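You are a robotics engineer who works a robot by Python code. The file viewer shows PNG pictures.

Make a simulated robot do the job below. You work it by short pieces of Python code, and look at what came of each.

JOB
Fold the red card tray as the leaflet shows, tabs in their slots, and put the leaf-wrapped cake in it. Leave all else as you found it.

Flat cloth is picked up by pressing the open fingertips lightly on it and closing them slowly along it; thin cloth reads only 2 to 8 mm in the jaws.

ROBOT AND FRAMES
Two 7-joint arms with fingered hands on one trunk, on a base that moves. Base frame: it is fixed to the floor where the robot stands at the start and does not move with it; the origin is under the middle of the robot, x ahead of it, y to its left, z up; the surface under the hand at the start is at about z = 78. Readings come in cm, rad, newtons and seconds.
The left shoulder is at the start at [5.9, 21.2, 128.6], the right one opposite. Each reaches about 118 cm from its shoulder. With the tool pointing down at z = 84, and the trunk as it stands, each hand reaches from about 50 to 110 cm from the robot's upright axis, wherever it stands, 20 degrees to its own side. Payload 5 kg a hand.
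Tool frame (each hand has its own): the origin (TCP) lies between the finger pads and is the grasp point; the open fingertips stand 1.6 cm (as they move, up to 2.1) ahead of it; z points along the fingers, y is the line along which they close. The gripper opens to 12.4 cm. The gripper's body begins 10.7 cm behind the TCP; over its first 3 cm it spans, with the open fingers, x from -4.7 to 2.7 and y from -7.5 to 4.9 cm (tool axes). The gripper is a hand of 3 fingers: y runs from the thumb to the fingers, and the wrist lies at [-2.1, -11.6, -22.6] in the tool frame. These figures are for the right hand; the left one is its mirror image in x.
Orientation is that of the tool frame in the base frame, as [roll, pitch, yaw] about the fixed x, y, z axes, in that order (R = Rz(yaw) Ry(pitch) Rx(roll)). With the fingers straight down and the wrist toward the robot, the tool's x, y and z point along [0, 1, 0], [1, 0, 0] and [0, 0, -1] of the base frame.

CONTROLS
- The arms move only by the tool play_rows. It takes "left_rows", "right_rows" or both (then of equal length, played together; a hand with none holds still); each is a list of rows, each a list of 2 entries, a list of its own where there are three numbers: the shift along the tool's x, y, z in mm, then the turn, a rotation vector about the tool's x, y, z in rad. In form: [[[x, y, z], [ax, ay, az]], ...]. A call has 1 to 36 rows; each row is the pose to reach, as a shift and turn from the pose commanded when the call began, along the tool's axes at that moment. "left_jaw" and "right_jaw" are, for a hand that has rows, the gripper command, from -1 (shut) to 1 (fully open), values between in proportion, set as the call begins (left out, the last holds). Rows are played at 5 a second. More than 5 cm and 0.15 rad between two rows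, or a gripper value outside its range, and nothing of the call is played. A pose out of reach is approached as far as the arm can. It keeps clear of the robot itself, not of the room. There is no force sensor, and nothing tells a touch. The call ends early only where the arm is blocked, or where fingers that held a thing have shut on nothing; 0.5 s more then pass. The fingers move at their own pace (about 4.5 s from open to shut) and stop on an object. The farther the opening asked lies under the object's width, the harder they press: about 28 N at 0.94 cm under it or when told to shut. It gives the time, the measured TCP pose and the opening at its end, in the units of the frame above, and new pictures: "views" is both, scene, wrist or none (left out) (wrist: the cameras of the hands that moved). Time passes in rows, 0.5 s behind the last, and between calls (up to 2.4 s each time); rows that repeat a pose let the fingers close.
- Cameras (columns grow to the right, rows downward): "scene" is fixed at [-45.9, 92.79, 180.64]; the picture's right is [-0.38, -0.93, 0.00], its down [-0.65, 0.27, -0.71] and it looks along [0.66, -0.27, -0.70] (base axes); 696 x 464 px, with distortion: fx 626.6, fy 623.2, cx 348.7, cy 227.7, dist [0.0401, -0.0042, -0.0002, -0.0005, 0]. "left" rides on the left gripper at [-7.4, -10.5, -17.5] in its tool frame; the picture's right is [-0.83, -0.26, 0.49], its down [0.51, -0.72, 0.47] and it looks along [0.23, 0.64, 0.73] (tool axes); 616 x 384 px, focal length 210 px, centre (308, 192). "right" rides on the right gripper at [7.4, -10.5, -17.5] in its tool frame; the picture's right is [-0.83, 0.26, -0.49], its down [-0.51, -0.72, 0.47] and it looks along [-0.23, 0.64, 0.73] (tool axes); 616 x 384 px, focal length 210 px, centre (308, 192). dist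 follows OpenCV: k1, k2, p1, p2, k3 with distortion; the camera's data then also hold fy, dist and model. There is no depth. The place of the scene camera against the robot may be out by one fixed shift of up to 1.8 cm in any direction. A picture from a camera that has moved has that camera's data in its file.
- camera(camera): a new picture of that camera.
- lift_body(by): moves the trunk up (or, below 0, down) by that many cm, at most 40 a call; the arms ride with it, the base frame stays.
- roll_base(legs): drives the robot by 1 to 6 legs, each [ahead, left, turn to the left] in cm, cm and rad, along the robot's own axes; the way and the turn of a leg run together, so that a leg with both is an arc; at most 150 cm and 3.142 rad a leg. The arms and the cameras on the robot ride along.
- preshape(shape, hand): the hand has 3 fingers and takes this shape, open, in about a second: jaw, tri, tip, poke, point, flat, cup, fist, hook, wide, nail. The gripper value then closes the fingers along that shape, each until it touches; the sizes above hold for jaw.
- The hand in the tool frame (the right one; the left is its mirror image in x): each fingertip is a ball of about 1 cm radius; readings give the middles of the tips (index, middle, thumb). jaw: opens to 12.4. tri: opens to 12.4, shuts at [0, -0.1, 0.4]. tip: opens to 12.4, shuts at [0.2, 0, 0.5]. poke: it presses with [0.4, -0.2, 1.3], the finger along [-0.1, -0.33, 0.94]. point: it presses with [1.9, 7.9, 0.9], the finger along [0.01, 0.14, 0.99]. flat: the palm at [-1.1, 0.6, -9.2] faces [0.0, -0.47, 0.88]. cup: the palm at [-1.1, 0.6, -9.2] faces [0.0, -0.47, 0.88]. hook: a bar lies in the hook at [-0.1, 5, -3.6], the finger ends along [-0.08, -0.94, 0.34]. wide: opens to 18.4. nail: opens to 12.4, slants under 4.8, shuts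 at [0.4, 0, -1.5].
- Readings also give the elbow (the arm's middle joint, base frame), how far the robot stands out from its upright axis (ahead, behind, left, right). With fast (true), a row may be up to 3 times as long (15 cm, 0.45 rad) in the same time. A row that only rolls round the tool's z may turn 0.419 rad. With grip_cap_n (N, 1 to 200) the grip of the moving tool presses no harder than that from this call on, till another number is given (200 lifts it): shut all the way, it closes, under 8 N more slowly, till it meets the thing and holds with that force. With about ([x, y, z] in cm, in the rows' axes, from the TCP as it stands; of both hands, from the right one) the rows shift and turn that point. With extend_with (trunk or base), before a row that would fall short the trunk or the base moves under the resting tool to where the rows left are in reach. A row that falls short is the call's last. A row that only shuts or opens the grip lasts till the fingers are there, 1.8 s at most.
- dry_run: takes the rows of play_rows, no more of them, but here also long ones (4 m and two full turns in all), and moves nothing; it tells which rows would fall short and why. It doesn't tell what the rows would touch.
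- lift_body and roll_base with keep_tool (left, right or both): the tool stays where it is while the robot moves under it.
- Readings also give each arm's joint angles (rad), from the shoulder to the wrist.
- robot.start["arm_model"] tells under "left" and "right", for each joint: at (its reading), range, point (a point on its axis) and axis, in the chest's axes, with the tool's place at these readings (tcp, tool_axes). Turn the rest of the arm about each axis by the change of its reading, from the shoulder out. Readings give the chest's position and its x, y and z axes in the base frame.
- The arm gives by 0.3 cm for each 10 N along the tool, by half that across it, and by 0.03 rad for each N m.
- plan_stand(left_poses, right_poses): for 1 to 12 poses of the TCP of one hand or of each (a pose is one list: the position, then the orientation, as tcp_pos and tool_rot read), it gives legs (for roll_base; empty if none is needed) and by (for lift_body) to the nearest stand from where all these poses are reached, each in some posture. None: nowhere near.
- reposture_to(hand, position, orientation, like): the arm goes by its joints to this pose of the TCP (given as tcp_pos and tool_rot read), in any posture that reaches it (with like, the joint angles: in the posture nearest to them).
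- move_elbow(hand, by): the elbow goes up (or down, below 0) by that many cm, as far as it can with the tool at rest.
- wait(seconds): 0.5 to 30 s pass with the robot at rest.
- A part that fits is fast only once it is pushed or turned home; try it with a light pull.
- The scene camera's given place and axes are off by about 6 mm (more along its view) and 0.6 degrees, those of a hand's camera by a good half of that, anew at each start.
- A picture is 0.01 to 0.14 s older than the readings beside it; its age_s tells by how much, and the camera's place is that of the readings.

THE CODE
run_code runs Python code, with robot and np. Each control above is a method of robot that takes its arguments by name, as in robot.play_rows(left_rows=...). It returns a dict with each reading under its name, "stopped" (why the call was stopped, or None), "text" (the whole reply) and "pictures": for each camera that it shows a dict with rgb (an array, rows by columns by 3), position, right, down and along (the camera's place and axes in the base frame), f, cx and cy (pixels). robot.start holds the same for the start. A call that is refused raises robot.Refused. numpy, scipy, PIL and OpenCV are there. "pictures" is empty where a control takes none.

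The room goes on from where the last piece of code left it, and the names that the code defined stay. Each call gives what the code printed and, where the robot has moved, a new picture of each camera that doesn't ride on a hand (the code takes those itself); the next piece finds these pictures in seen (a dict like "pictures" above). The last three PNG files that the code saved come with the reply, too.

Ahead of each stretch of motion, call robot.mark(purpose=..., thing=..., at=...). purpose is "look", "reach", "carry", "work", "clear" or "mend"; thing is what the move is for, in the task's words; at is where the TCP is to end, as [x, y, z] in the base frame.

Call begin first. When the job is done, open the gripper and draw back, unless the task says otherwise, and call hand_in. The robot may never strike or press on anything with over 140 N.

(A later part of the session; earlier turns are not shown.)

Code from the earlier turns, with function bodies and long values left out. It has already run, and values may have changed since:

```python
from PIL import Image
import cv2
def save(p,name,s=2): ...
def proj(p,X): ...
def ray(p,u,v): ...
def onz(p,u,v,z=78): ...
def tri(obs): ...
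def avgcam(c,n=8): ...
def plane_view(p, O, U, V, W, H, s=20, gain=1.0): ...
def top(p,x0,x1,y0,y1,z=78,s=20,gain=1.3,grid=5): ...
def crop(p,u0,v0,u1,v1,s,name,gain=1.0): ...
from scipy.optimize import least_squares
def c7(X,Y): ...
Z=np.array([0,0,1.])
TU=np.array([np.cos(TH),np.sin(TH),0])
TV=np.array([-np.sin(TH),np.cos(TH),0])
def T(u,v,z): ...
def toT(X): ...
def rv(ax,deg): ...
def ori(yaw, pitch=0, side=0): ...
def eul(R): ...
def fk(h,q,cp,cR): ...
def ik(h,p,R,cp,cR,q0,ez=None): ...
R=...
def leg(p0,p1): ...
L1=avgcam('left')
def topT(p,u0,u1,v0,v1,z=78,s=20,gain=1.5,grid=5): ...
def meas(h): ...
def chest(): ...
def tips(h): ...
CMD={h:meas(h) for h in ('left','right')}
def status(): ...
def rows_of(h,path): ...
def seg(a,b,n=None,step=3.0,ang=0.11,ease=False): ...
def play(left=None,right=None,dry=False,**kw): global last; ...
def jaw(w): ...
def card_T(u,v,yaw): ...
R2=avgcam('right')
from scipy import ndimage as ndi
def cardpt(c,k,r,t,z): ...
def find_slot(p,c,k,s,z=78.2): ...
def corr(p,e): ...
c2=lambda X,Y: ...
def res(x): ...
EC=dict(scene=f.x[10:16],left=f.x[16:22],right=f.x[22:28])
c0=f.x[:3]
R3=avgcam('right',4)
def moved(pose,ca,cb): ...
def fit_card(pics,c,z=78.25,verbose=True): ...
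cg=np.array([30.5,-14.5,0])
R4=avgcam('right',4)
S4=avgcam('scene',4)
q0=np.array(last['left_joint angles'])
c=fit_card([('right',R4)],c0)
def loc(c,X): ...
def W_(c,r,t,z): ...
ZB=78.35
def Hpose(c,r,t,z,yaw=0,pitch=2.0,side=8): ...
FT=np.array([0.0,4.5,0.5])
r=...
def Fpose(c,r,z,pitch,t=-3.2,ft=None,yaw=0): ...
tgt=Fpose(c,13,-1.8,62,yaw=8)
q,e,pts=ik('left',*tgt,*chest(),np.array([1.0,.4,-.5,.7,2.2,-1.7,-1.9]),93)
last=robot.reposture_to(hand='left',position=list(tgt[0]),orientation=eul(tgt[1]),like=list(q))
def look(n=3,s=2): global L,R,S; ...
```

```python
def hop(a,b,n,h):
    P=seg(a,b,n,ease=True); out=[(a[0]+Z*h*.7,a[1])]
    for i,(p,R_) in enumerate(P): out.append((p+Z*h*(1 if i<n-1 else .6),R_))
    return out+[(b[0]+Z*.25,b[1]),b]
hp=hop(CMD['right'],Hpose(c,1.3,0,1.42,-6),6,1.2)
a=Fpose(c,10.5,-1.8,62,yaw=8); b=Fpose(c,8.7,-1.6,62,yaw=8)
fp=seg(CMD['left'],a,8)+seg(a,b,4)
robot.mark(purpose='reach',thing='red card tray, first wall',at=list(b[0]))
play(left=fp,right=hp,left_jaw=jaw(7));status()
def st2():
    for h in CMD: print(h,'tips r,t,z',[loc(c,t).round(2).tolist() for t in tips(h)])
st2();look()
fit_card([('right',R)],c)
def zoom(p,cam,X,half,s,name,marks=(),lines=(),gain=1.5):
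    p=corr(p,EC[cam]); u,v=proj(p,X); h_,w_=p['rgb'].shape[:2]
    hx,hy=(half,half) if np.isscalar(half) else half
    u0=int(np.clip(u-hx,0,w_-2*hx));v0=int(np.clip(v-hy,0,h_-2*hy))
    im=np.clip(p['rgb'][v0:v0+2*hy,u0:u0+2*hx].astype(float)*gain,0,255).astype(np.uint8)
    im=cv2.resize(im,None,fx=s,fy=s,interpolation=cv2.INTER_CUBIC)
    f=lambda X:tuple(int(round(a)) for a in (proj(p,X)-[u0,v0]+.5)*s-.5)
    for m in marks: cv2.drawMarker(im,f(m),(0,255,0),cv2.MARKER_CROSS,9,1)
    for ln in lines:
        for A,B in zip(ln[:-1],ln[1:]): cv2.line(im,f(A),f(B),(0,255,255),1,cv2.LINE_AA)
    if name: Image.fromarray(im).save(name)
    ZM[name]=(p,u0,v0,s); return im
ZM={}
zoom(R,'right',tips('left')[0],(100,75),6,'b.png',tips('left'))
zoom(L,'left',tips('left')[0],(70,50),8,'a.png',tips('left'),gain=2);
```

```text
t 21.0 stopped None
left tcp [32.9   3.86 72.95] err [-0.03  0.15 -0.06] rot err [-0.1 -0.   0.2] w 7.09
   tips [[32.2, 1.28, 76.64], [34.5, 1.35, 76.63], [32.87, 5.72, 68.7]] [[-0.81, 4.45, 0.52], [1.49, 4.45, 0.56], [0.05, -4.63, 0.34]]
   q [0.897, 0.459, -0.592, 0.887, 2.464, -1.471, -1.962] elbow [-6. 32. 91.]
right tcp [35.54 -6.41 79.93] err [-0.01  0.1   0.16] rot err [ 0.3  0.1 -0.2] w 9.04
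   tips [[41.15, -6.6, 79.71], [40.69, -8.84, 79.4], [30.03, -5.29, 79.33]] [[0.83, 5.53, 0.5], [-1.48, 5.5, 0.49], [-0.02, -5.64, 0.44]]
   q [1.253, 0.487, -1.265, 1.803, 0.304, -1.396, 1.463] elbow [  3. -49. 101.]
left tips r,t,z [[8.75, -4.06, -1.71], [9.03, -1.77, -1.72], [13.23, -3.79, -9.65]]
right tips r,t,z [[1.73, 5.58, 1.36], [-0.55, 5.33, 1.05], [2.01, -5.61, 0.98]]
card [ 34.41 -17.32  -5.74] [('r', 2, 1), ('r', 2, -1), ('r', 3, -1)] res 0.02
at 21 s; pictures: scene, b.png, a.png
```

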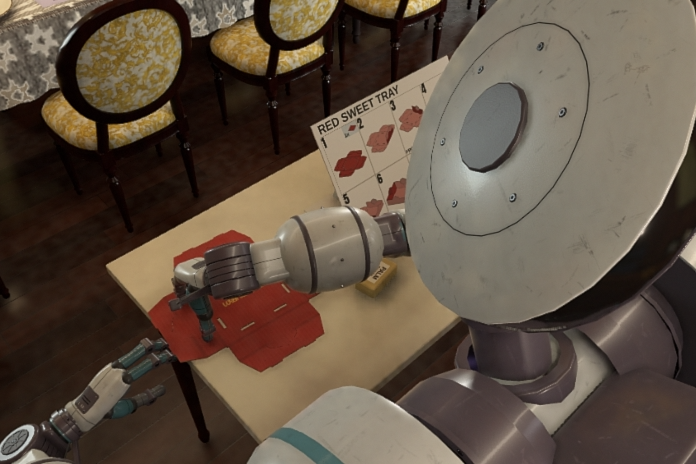

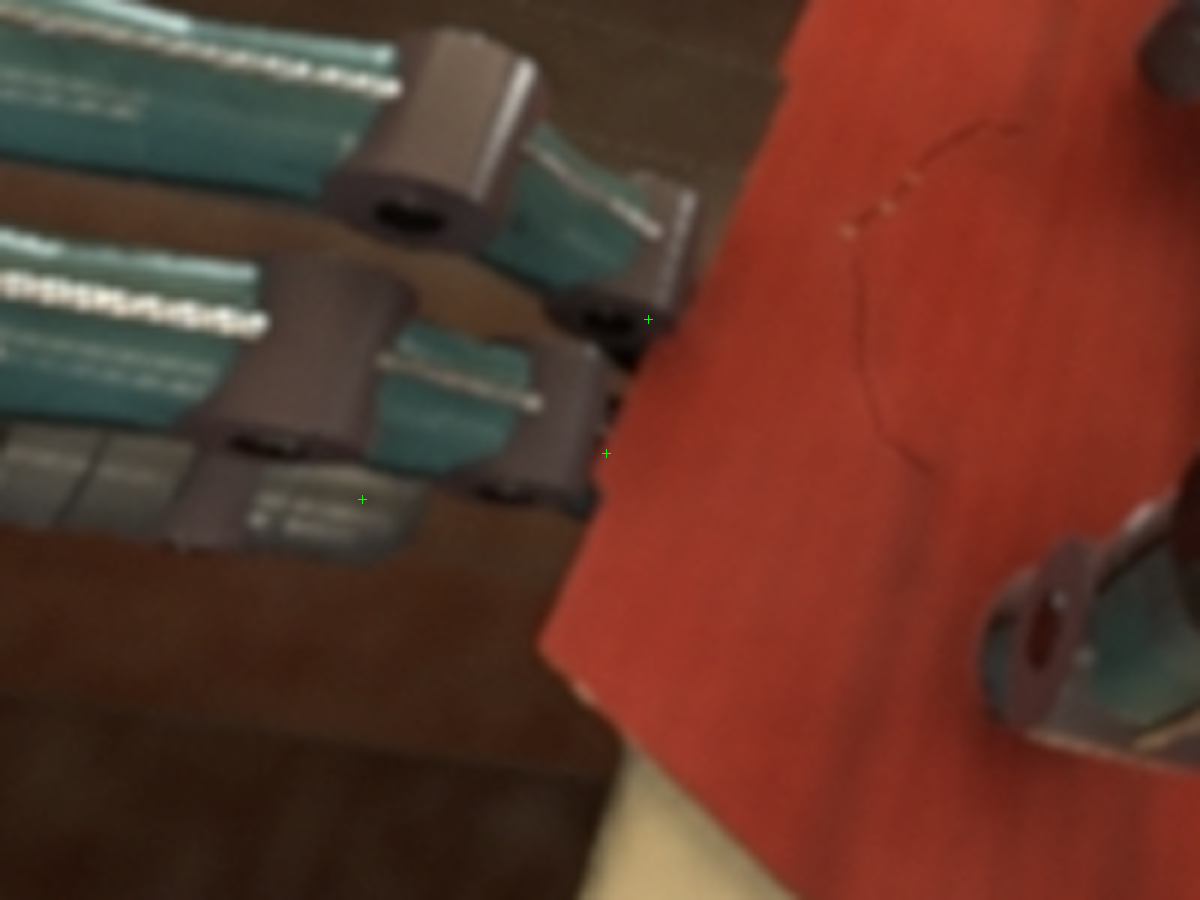

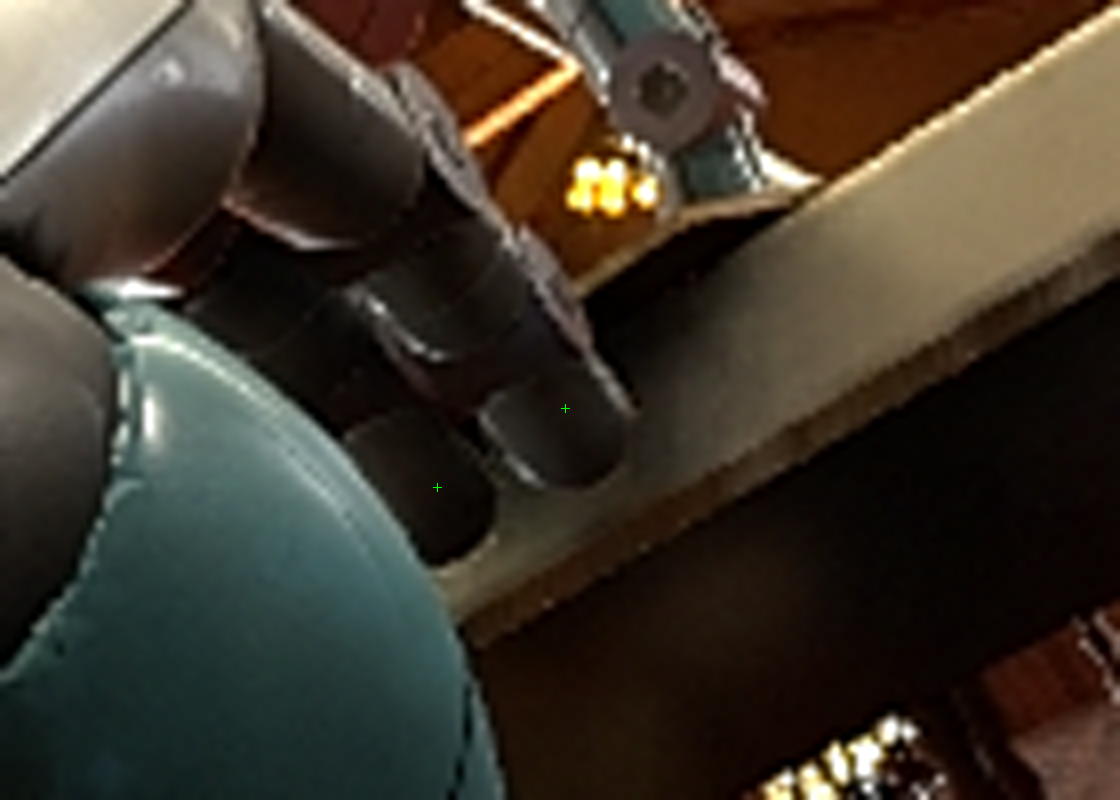

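```python
FT=np.array([0,4.45,0.53])
def d2(a): return np.array([np.cos(np.radians(a)),np.sin(np.radians(a))])
def ball(t1,t2,s,off=1.15): return 4.2*d2(t1)+s*d2(t2)+off*d2(t2-90)
def flap_lines(c,t1,t2):
    h=4.2*d2(t1)
    o=lambda s,t:W_(c,(s*d2(t1))[0],t,(s*d2(t1))[1]-.05); i=lambda s,t:W_(c,(h+s*d2(t2))[0],t,(h+s*d2(t2))[1]-.05)
    cr=[(0,-3.4),(.9,-3.1),(1.7,-1.9),(2.55,0),(1.7,1.9),(.9,3.1),(0,3.4)]
    return [[o(0,-9.2),o(4.2,-9.2)]+[o(4.2+s,t) for s,t in cr]+[o(4.2,9.2),o(0,9.2)],
            [i(0,-9.2),i(4.4,-7.25),i(4.4,-5.1),i(4.68,-5),i(4.68,-2.6),i(4.4,-2.5),i(4.4,2.5),i(4.68,2.6),i(4.68,5),i(4.4,5.1),i(4.4,7.25),i(0,9.2)]]+\
           [[W_(c,r,sg*t,-.05) for r,t in [(-2.35,2.3),(-2.35,5.3),(-1.73,5.3),(-1.73,2.3),(-2.35,2.3)]] for sg in (1,-1)]
fp=[Fpose(c,r,z,p,yaw=y) for r,z,p,y in [(8.5,-1.1,65,8),(8.45,-.5,68,8),(8.35,.1,69,7),(8.15,.7,69,6),(7.9,1.2,68,4),(7.5,1.65,66,2)]]
print(play(left=fp,dry=True)['text'])
robot.mark(purpose='work',thing='red card tray, first wall',at=list(fp[-1][0]))
play(left=fp);status();st2();look()
zoom(R,'right',W_(c,4,-2,2),(150,120),4,'b.png',tips('left'),flap_lines(c,0,45))
zoom(L,'left',W_(c,4,-2,2),(90,70),6,'a.png',tips('left'),flap_lines(c,0,45),gain=2);
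```

```text
every row is in reach
left fingertips at the last pose, as now bent (base frame): [[31.5, 95.9, 80.0], [33.7, 96.6, 80.1], [31.1, 99.7, 71.8]]
t 22.7 stopped None
left tcp [33.05  2.16 76.11] err [-0.02 -0.09 -0.04] rot err [-0.   0.2 -0.1] w 7.21
   tips [[32.05, -0.06, 80.15], [34.41, -0.14, 80.0], [33.18, 3.73, 71.74]] [[-0.87, 4.62, 0.44], [1.49, 4.46, 0.45], [0.05, -4.63, 0.34]]
   q [0.941, 0.41, -0.553, 0.846, 2.44, -1.592, -1.908] elbow [-4. 30. 92.]
right tcp [35.63 -6.6  79.98] err [ 0.08 -0.09  0.21] rot err [ 0.5 -0.  -0.2] w 9.19
   tips [[41.23, -6.79, 79.75], [40.65, -9.07, 79.47], [30.23, -5.56, 79.42]] [[0.83, 5.53, 0.5], [-1.53, 5.39, 0.44], [-0.07, -5.51, 0.41]]
   q [1.255, 0.487, -1.264, 1.803, 0.312, -1.396, 1.457] elbow [  3. -49. 101.]
left tips r,t,z [[7.4, -4.07, 1.8], [7.54, -1.72, 1.65], [11.28, -3.3, -6.61]]
right tips r,t,z [[1.54, 5.69, 1.4], [-0.78, 5.32, 1.12], [1.75, -5.38, 1.07]]
at 23 s; pictures: scene, b.png, a.png
```

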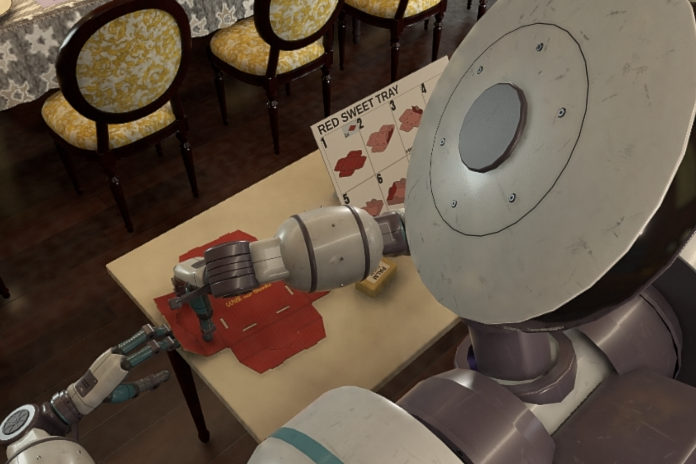

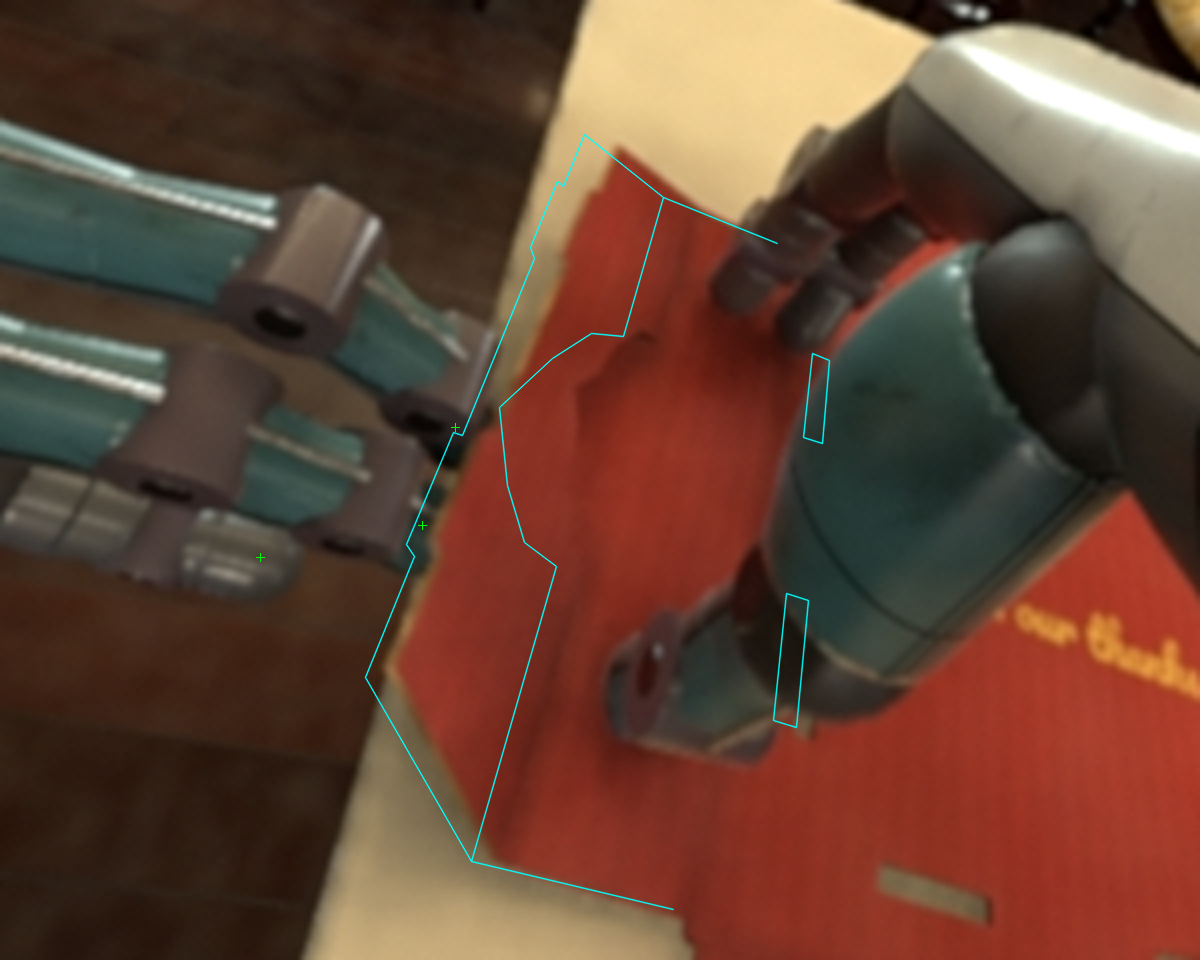

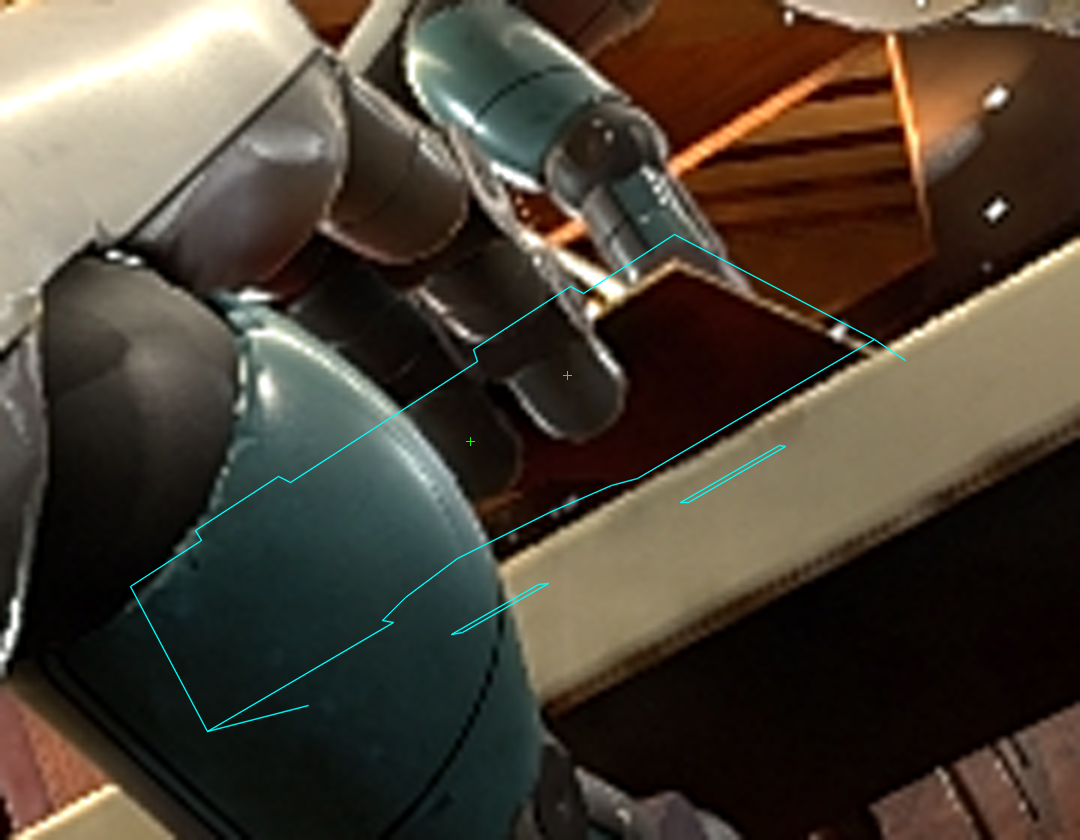

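```python
def fpt(c,t1,t2,part,s,t):
    q=s*d2(t1) if part=='o' else (4.2*d2(t1)+s*d2(t2) if part=='i' else np.array([s,0]))
    return W_(c,q[0],t,q[1]-.05)
def fit_flap(c,t1,t2,pts,sc=1.0):
    def rs(x):
        o=[]
        for nm,part,s,t,X,Y in pts:
            p,u0,v0,k=ZM[nm]; o+=list((proj(p,fpt(x[:3],x[3],x[4],part,s,t))-[u0+(X+.5)/k-.5,v0+(Y+.5)/k-.5])/1.0)
        return np.r_[o,(x[:3]-c)/np.array([1,1,5])/sc,(x[3]-t1)/40,(x[4]-t2)/40]
    f=least_squares(rs,np.r_[c,t1,t2]);print('flap',f.x.round(2),'res',f.fun.round(1));return f.x
c1=fit_card([('right',R)],c-[0,.6,0]);fit_card([('scene',S)],c1)
x=fit_flap(c1,0,40,[('b.png','i',4.4,7.25,617,147),('b.png','i',4.4,-7.25,390,668),('b.png','o',4.2,-9.2,497,861),('b.png','o',0,-9.2,681,915),('a.png','i',4.4,-7.25,678,264)],.2)
print([loc(x[:3],t).round(2) for t in tips('left')])
zoom(R,'right',W_(c,5,-2,2),(70,70),8,'b.png',gain=2)
zoom(L,'left',W_(c,6,-2,2),(50,35),12,'a.png',gain=3)
zoom(S,'scene',W_(c,6,-2,2),(50,45),12,'c.png',gain=2);
```

```text
card [ 33.94 -17.86  -7.62] [('r', 2, 1), ('r', 2, -1), ('r', 3, -1)] res 0.08
card [ 33.71 -17.79  -8.07] [('s', 1, 1), ('s', 2, 1), ('s', 2, -1), ('s', 3, -1)] res 0.02
flap [ 33.99 -17.99  -7.9   -2.83  42.71] res [-0.2  0.6 -0.2  0.2 -1.8 -0.9  2.   0.3 -0.4 -0.7  0.2 -0.6 -0.3 -0.1  0.1]
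[array([ 7.99, -4.38,  1.8 ]), array([ 8.24, -2.03,  1.65]), array([11.9 , -3.79, -6.61])]
at 23 s; pictures: b.png, a.png, c.png
```

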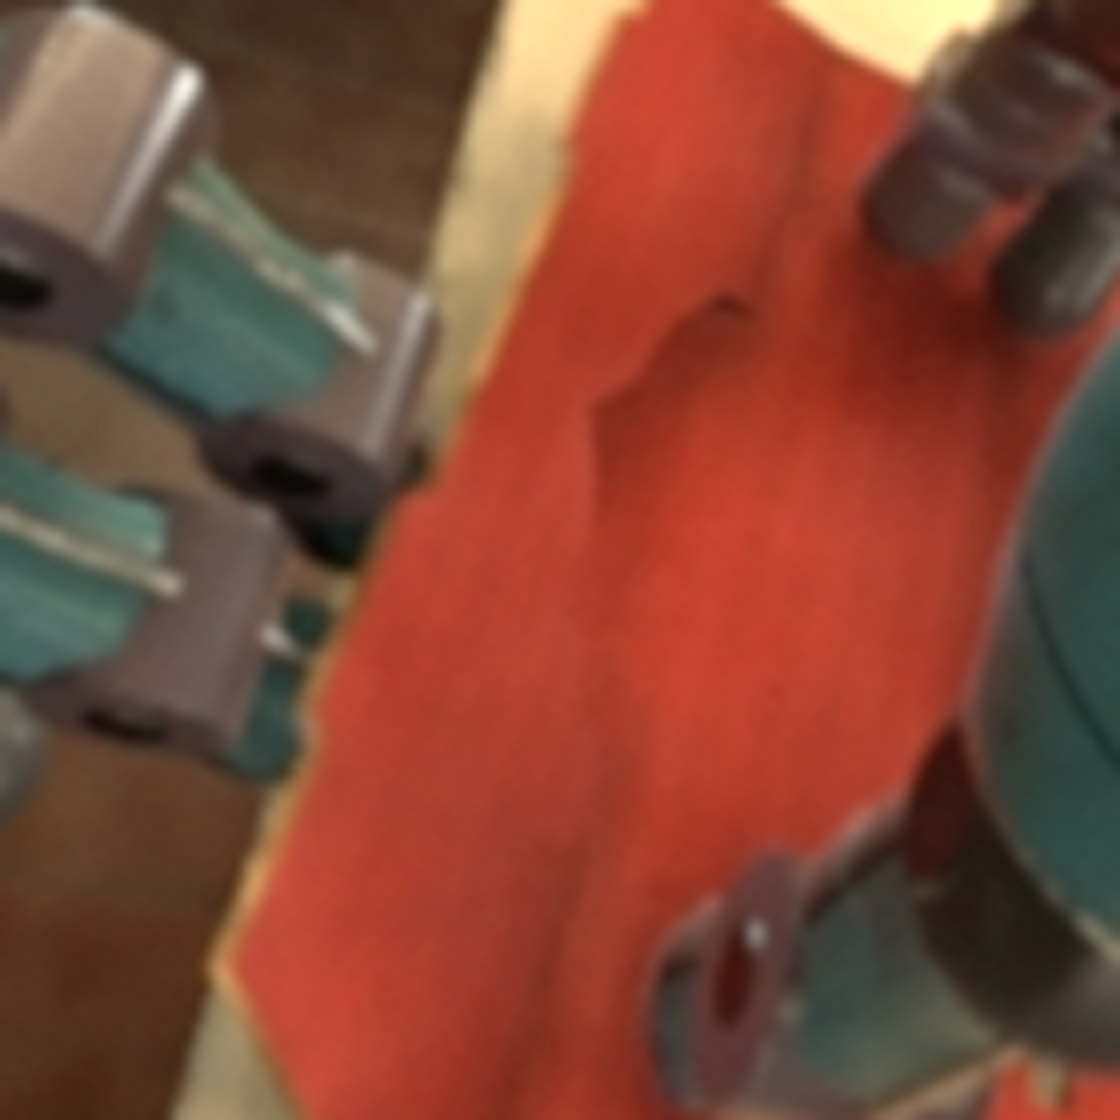

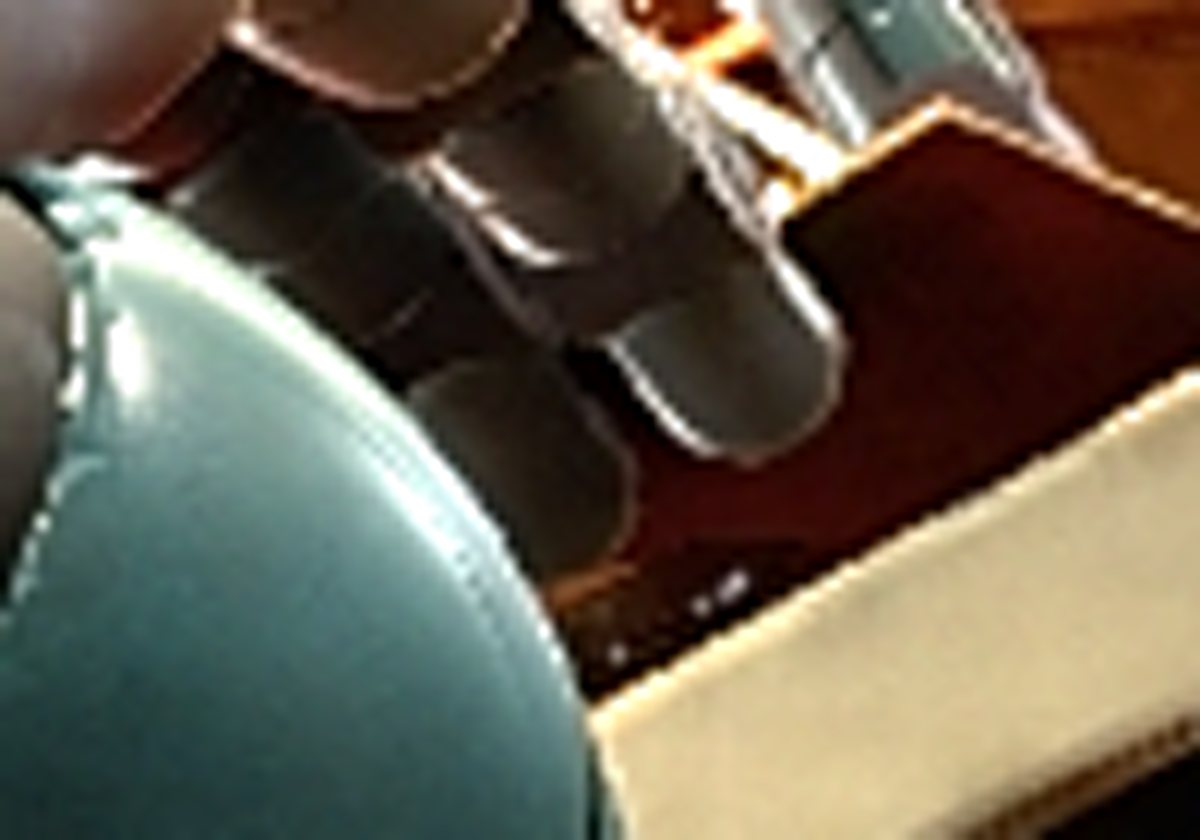

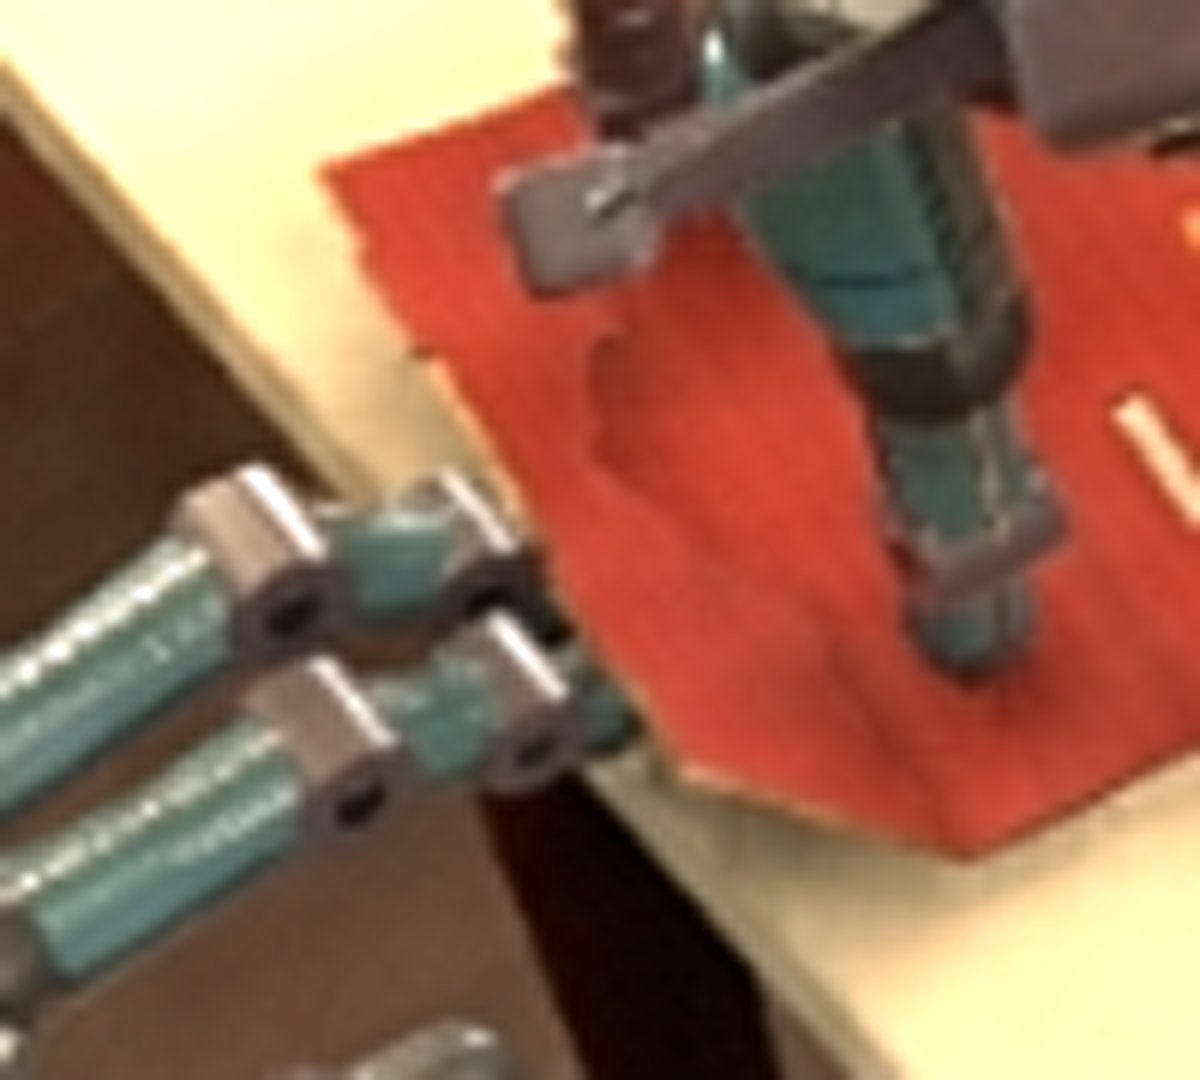

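```python
c=np.array([33.95,-17.92,-7.8])
fp=[]
for t2,s,p,y,t in [(50,4.2,66,4,-3.5),(58,4.2,66,3,-3.45),(66,4.15,66,2,-3.4),(72,4.0,66,1,-3.35),(74,3.5,65,0,-3.3),(74,2.9,64,0,-3.2),(73,2.3,63,0,-3.1),(72,1.8,62,0,-3.05),(72,1.5,62,0,-3.05)]:
    b=ball(0,t2,s);print(b.round(2),end=' ');fp.append(Fpose(c,*b,p,t=t,yaw=y))
hp=[(CMD['right'][0]-Z*.12,CMD['right'][1])]
robot.mark(purpose='work',thing='red card tray, first wall',at=list(fp[-1][0]))
play(left=fp,right=hp);status();look()
c=fit_card([('right',R)],c);st2()
def show(t1,t2,r=2,z=2):
    zoom(R,'right',W_(c,r,-1,z),(150,120),4,'b.png',tips('left'),flap_lines(c,t1,t2))
    zoom(L,'left',W_(c,r,-3,z),(100,75),6,'a.png',tips('left'),flap_lines(c,t1,t2),gain=2);
show(0,72,4)
```

```text
[7.78 2.48] [7.4  2.95] [6.94 3.32] [6.53 3.45] [6.27 3.05] [6.1  2.47] [5.97 1.86] [5.85 1.36] [5.76 1.07] t 25.3 stopped None
left tcp [33.3   0.29 75.69] err [-0.04  0.14 -0.05] rot err [-0.3  0.1  0.1] w 7.07
   tips [[31.96, -2.14, 79.39], [34.44, -2.36, 79.43], [33.61, 2.12, 71.43]] [[-1.0, 4.48, 0.57], [1.49, 4.46, 0.45], [0.05, -4.63, 0.34]]
   q [0.998, 0.377, -0.595, 0.801, 2.365, -1.625, -1.895] elbow [-2. 28. 93.]
right tcp [35.58 -6.39 79.99] err [0.03 0.12 0.34] rot err [ 0.5 -0.  -0.1] w 9.28
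   tips [[41.19, -6.59, 79.76], [40.7, -8.82, 79.51], [30.13, -5.23, 79.44]] [[0.83, 5.53, 0.5], [-1.46, 5.48, 0.43], [0.03, -5.58, 0.41]]
   q [1.255, 0.485, -1.264, 1.801, 0.309, -1.396, 1.459] elbow [  3. -49. 101.]
card [ 33.86 -17.79  -7.7 ] [('r', 2, 1), ('r', 2, -1), ('r', 3, -1)] res 0.05
left tips r,t,z [[5.75, -3.98, 1.04], [5.86, -1.49, 1.08], [10.19, -2.92, -6.92]]
right tips r,t,z [[2.58, 5.76, 1.41], [0.31, 5.58, 1.16], [2.44, -5.38, 1.09]]
at 25 s; pictures: scene, b.png, a.png
```

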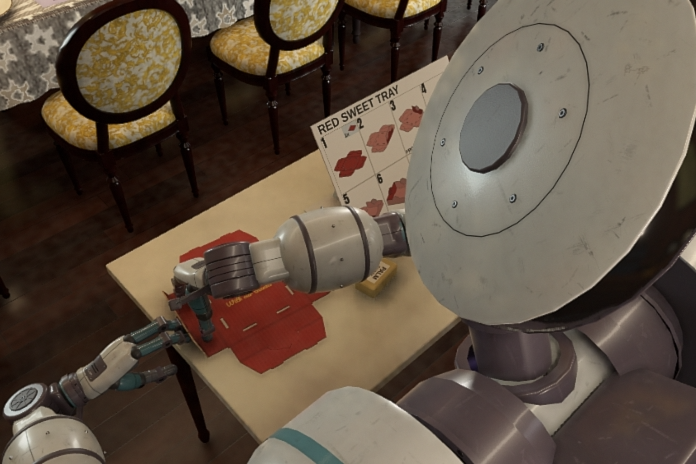

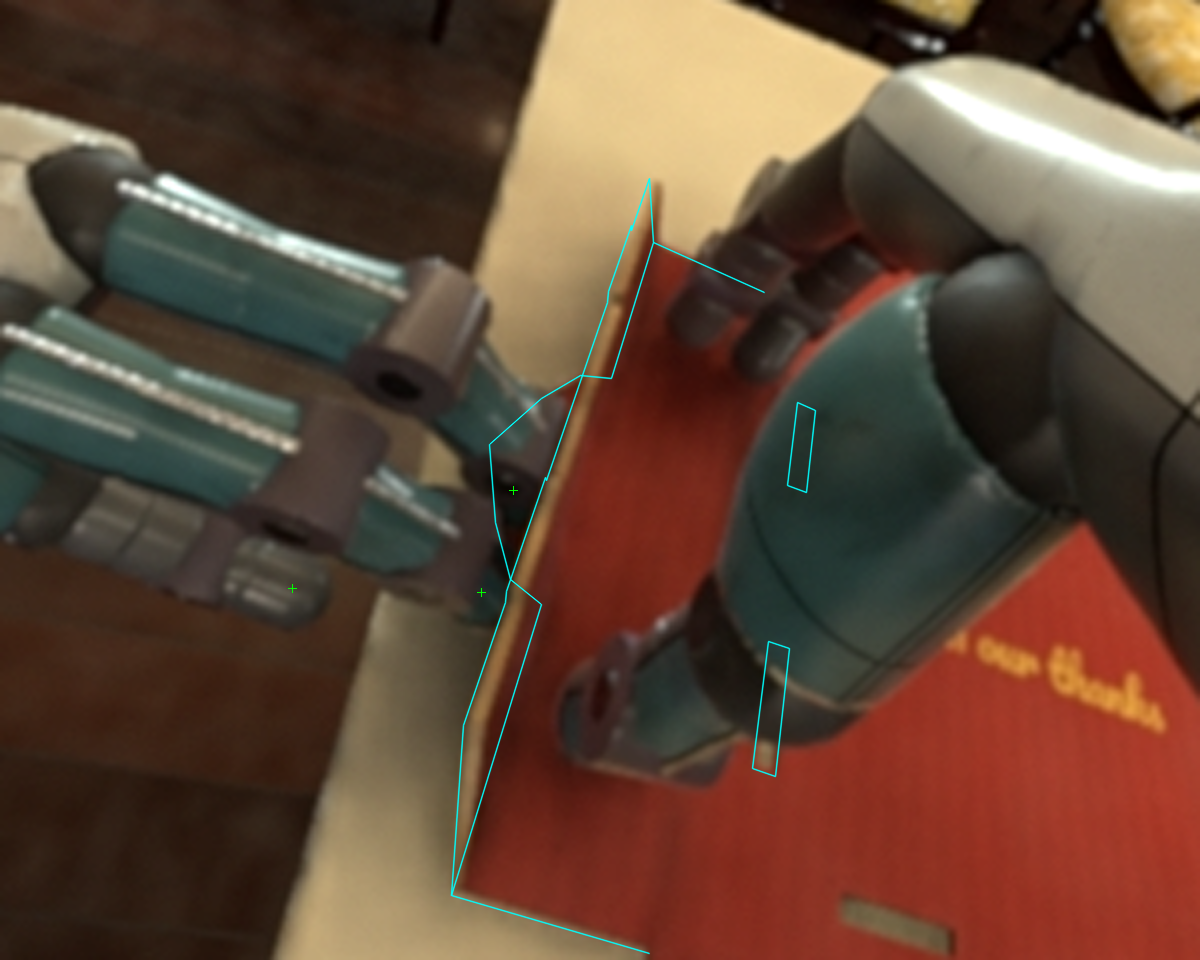

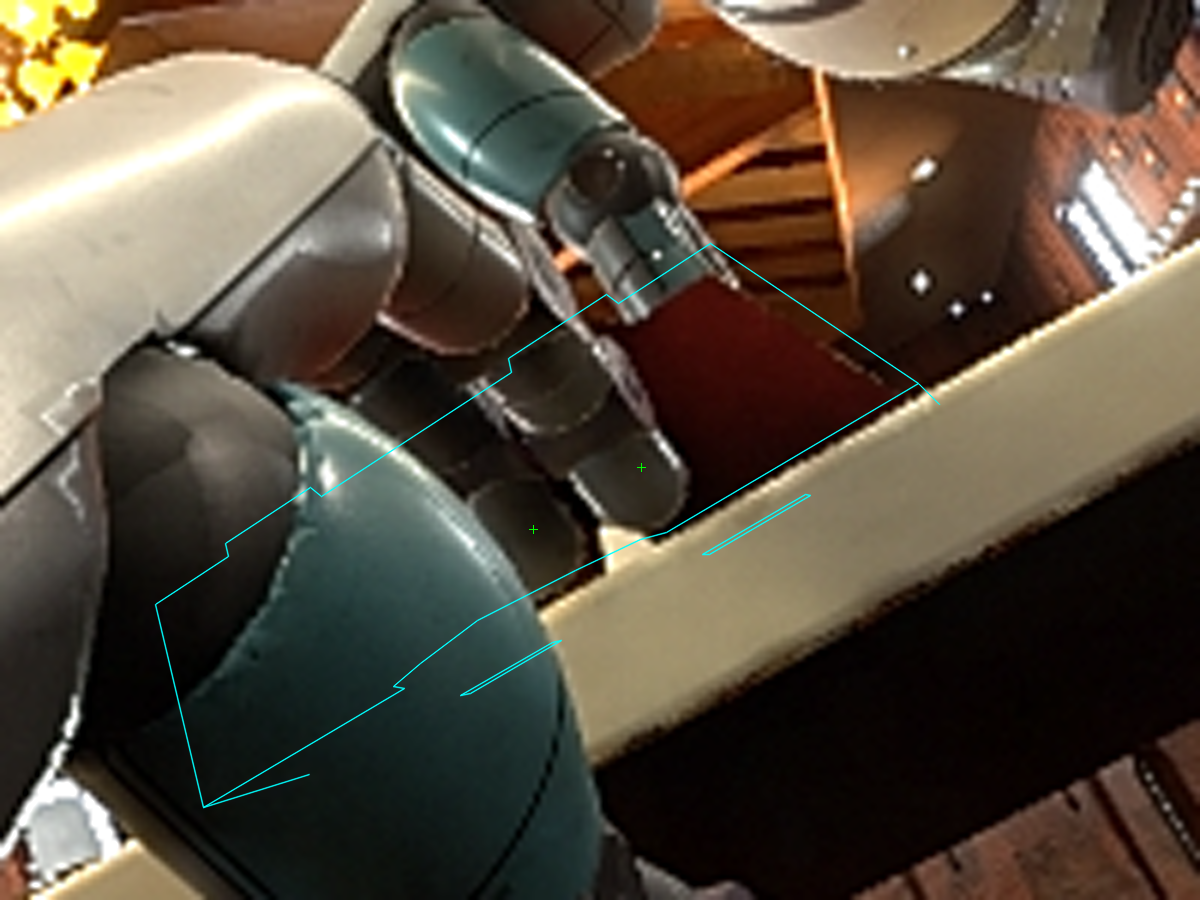

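```python
ZB=78.2
fp=[(CMD['left'][0]-Z*.3,CMD['left'][1])]
hp=[CMD['right']]+hop(CMD['right'],Hpose(c,-10.7,0,1.45,0),6,1.1)
robot.mark(purpose='work',thing='red card tray, hold the floor',at=list(hp[-1][0]))
play(left=fp,right=hp);status();look()
c=fit_card([('right',R)],c,78.15);fit_card([('scene',S)],c,78.15);st2();show(0,74,3)
```

```text
t 27.8 stopped None
left tcp [33.24  0.14 75.5 ] err [-0.11 -0.    0.06] rot err [0.  0.  0.1] w 7.1
   tips [[31.95, -2.23, 79.17], [34.35, -2.66, 79.29], [33.55, 1.99, 71.25]] [[-0.95, 4.43, 0.5], [1.49, 4.58, 0.54], [0.05, -4.63, 0.34]]
   q [0.998, 0.375, -0.595, 0.796, 2.361, -1.627, -1.899] elbow [-2. 28. 93.]
right tcp [ 33.86 -18.92  79.93] err [0.15 0.06 0.28] rot err [ 0.   0.  -0.3] w 9.14
   tips [[39.47, -18.75, 79.75], [39.0, -21.0, 79.31], [28.35, -18.12, 79.33]] [[0.83, 5.53, 0.5], [-1.5, 5.34, 0.61], [0.03, -5.58, 0.41]]
   q [1.218, 0.754, -1.236, 1.932, 0.384, -1.227, 1.37] elbow [ -2. -60. 104.]
too few slots 0
too few slots 1
left tips r,t,z [[5.67, -3.99, 0.97], [5.55, -1.55, 1.09], [10.06, -2.96, -6.95]]
right tips r,t,z [[-9.71, 5.68, 1.55], [-12.0, 5.52, 1.11], [-10.56, -5.42, 1.13]]
at 28 s; pictures: scene, b.png, a.png
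```

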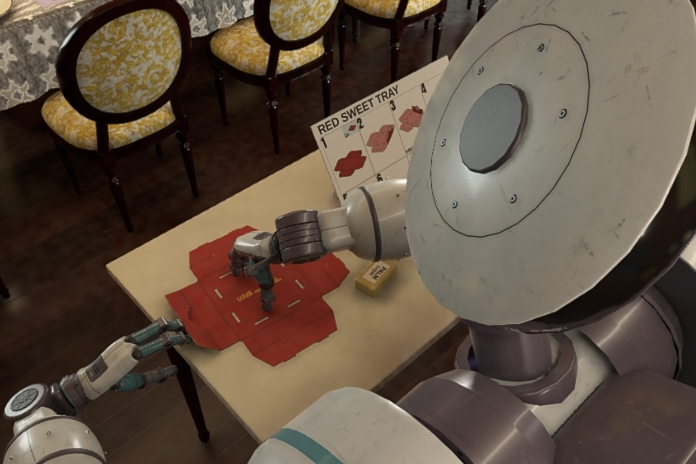

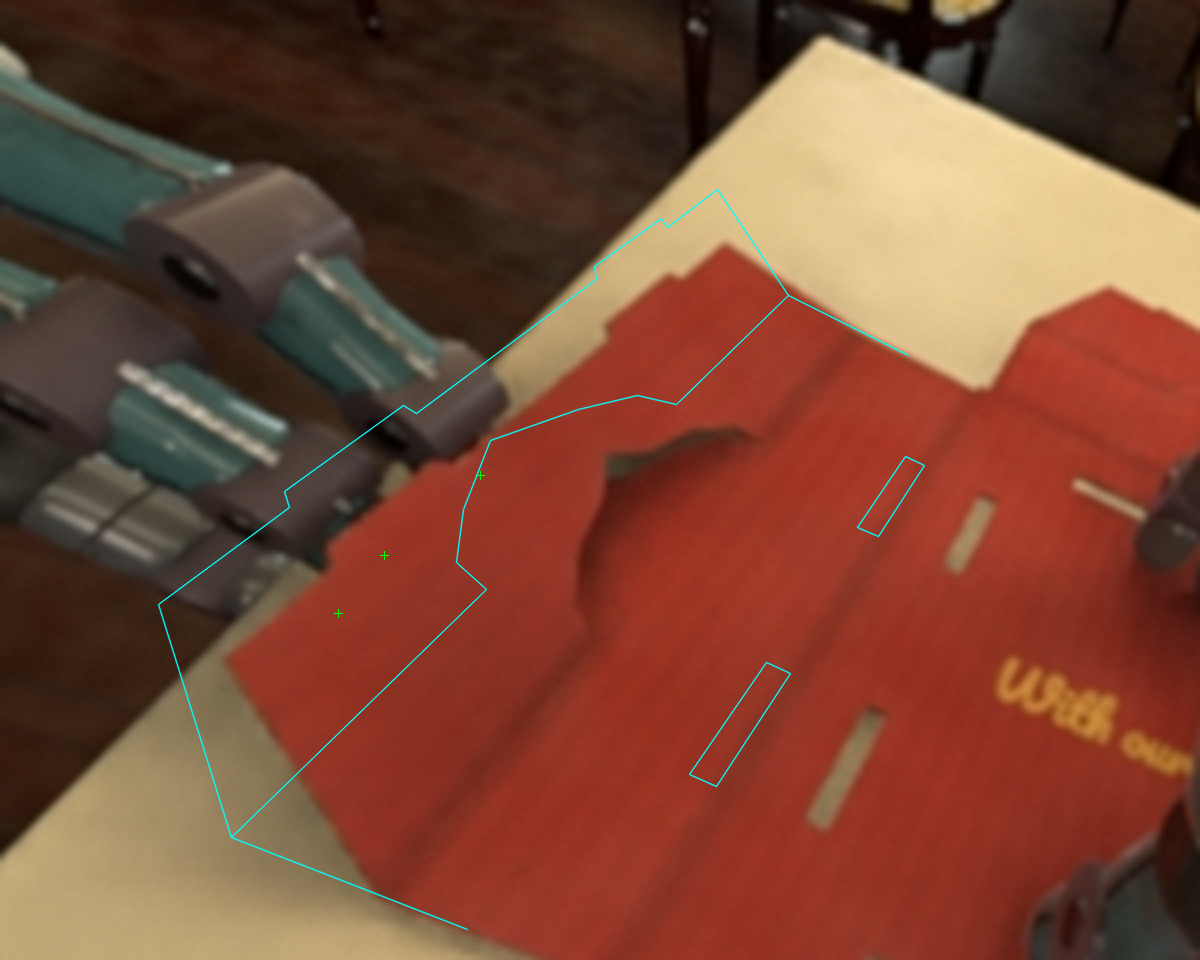

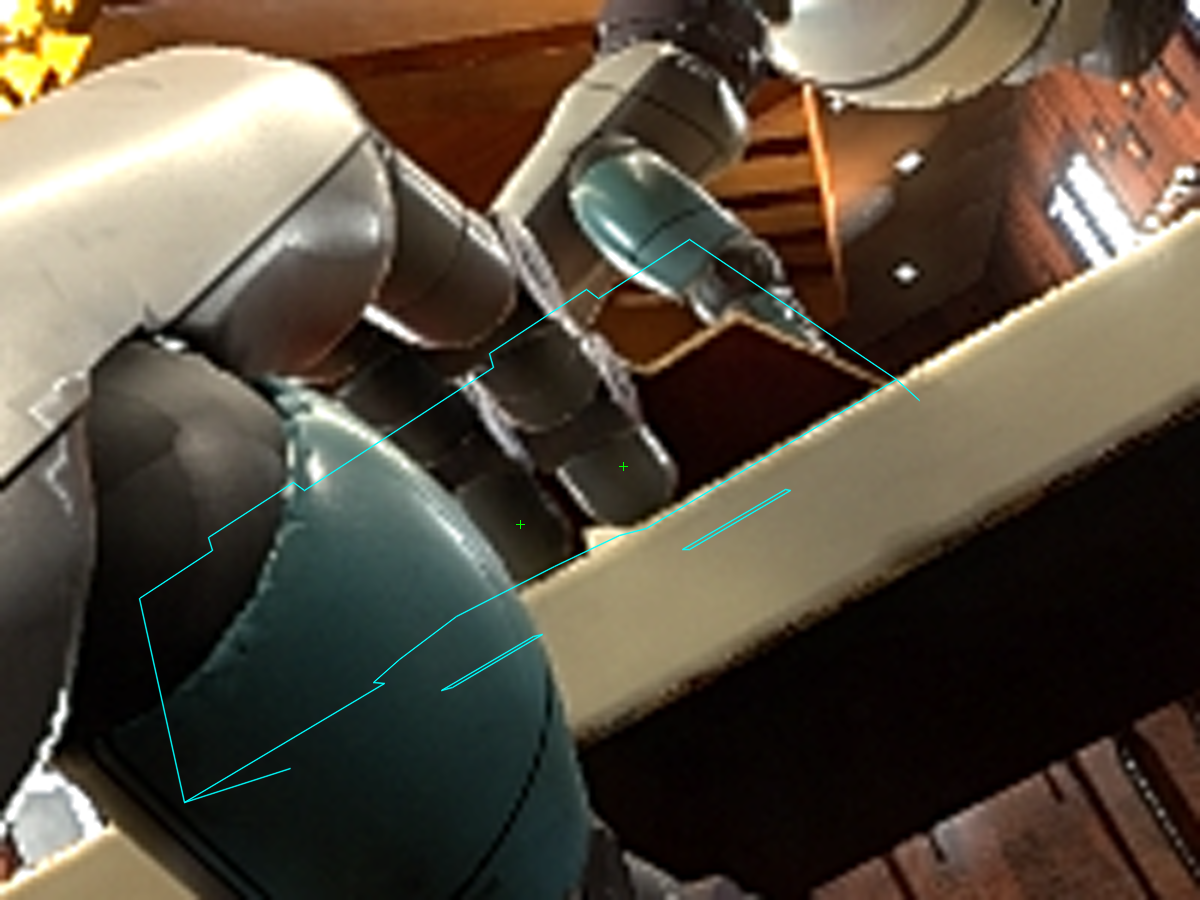

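```python
def relocate(pics,c,du=3,dv=4,dy=8):
    # coarse search: brightness at slot places
    best=None
    cam,p=pics[0]; p=corr(p,EC[cam]); g=p['rgb'][...,1].astype(float); g=ndi.gaussian_filter(g-ndi.median_filter(g,11),1.0)
    for y in np.arange(-dy,dy+.1,1.5):
        P0=np.array([cardpt(c+[0,0,y],k,7.47,s*t,78.15) for k in range(4) for s in (1,-1) for t in (2.7,3.8,4.9)])
        uu,vv=np.meshgrid(np.arange(-du,du,.25),np.arange(-dv,dv,.25));uu=uu.ravel();vv=vv.ravel()
        q=proj(p,P0[None]+uu[:,None,None]*TU+vv[:,None,None]*TV)
        sc=np.clip(ndi.map_coordinates(g,[q[...,1],q[...,0]],order=1),0,25).sum(1); i=sc.argmax()
        if best is None or sc[i]>best[0]: best=(sc[i],c+[uu[i],vv[i],y])
    return fit_card(pics,best[1],78.15)
cs=relocate([('scene',S)],c); c=fit_card([('right',R)],cs,78.15)
x=fit_flap(c,0,40,[('b.png','i',4.4,7.25,726,242),('b.png','i',4.4,-7.25,223,660),('b.png','o',4.2,-9.2,382,897),('a.png','i',4.4,-7.25,737,313)],.1)
st2();show(x[3],x[4],3)
zoom(S,'scene',W_(c,4,-2,2),(60,50),10,'c.png',gain=2);
```

```text
card [ 33.48 -20.31  -7.05] [('s', 0, 1), ('s', 1, 1), ('s', 1, -1), ('s', 2, 1), ('s', 2, -1), ('s', 3, -1)] res 0.16
card [ 33.61 -20.2   -6.71] [('r', 0, 1), ('r', 1, 1), ('r', 1, -1), ('r', 2, 1), ('r', 2, -1), ('r', 3, -1)] res 0.11
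flap [ 33.66 -20.26  -7.15  -2.26  39.36] res [-0.6  0.2  0.4  0.5 -0.5 -0.3 -0.4 -0.4  0.5 -0.6 -0.9 -0.1 -0. ]
left tips r,t,z [[8.16, -3.75, 0.97], [8.0, -1.32, 1.09], [12.54, -2.65, -6.95]]
right tips r,t,z [[-7.38, 5.65, 1.55], [-9.67, 5.44, 1.11], [-8.05, -5.46, 1.13]]
at 28 s; pictures: b.png, a.png, c.png
```

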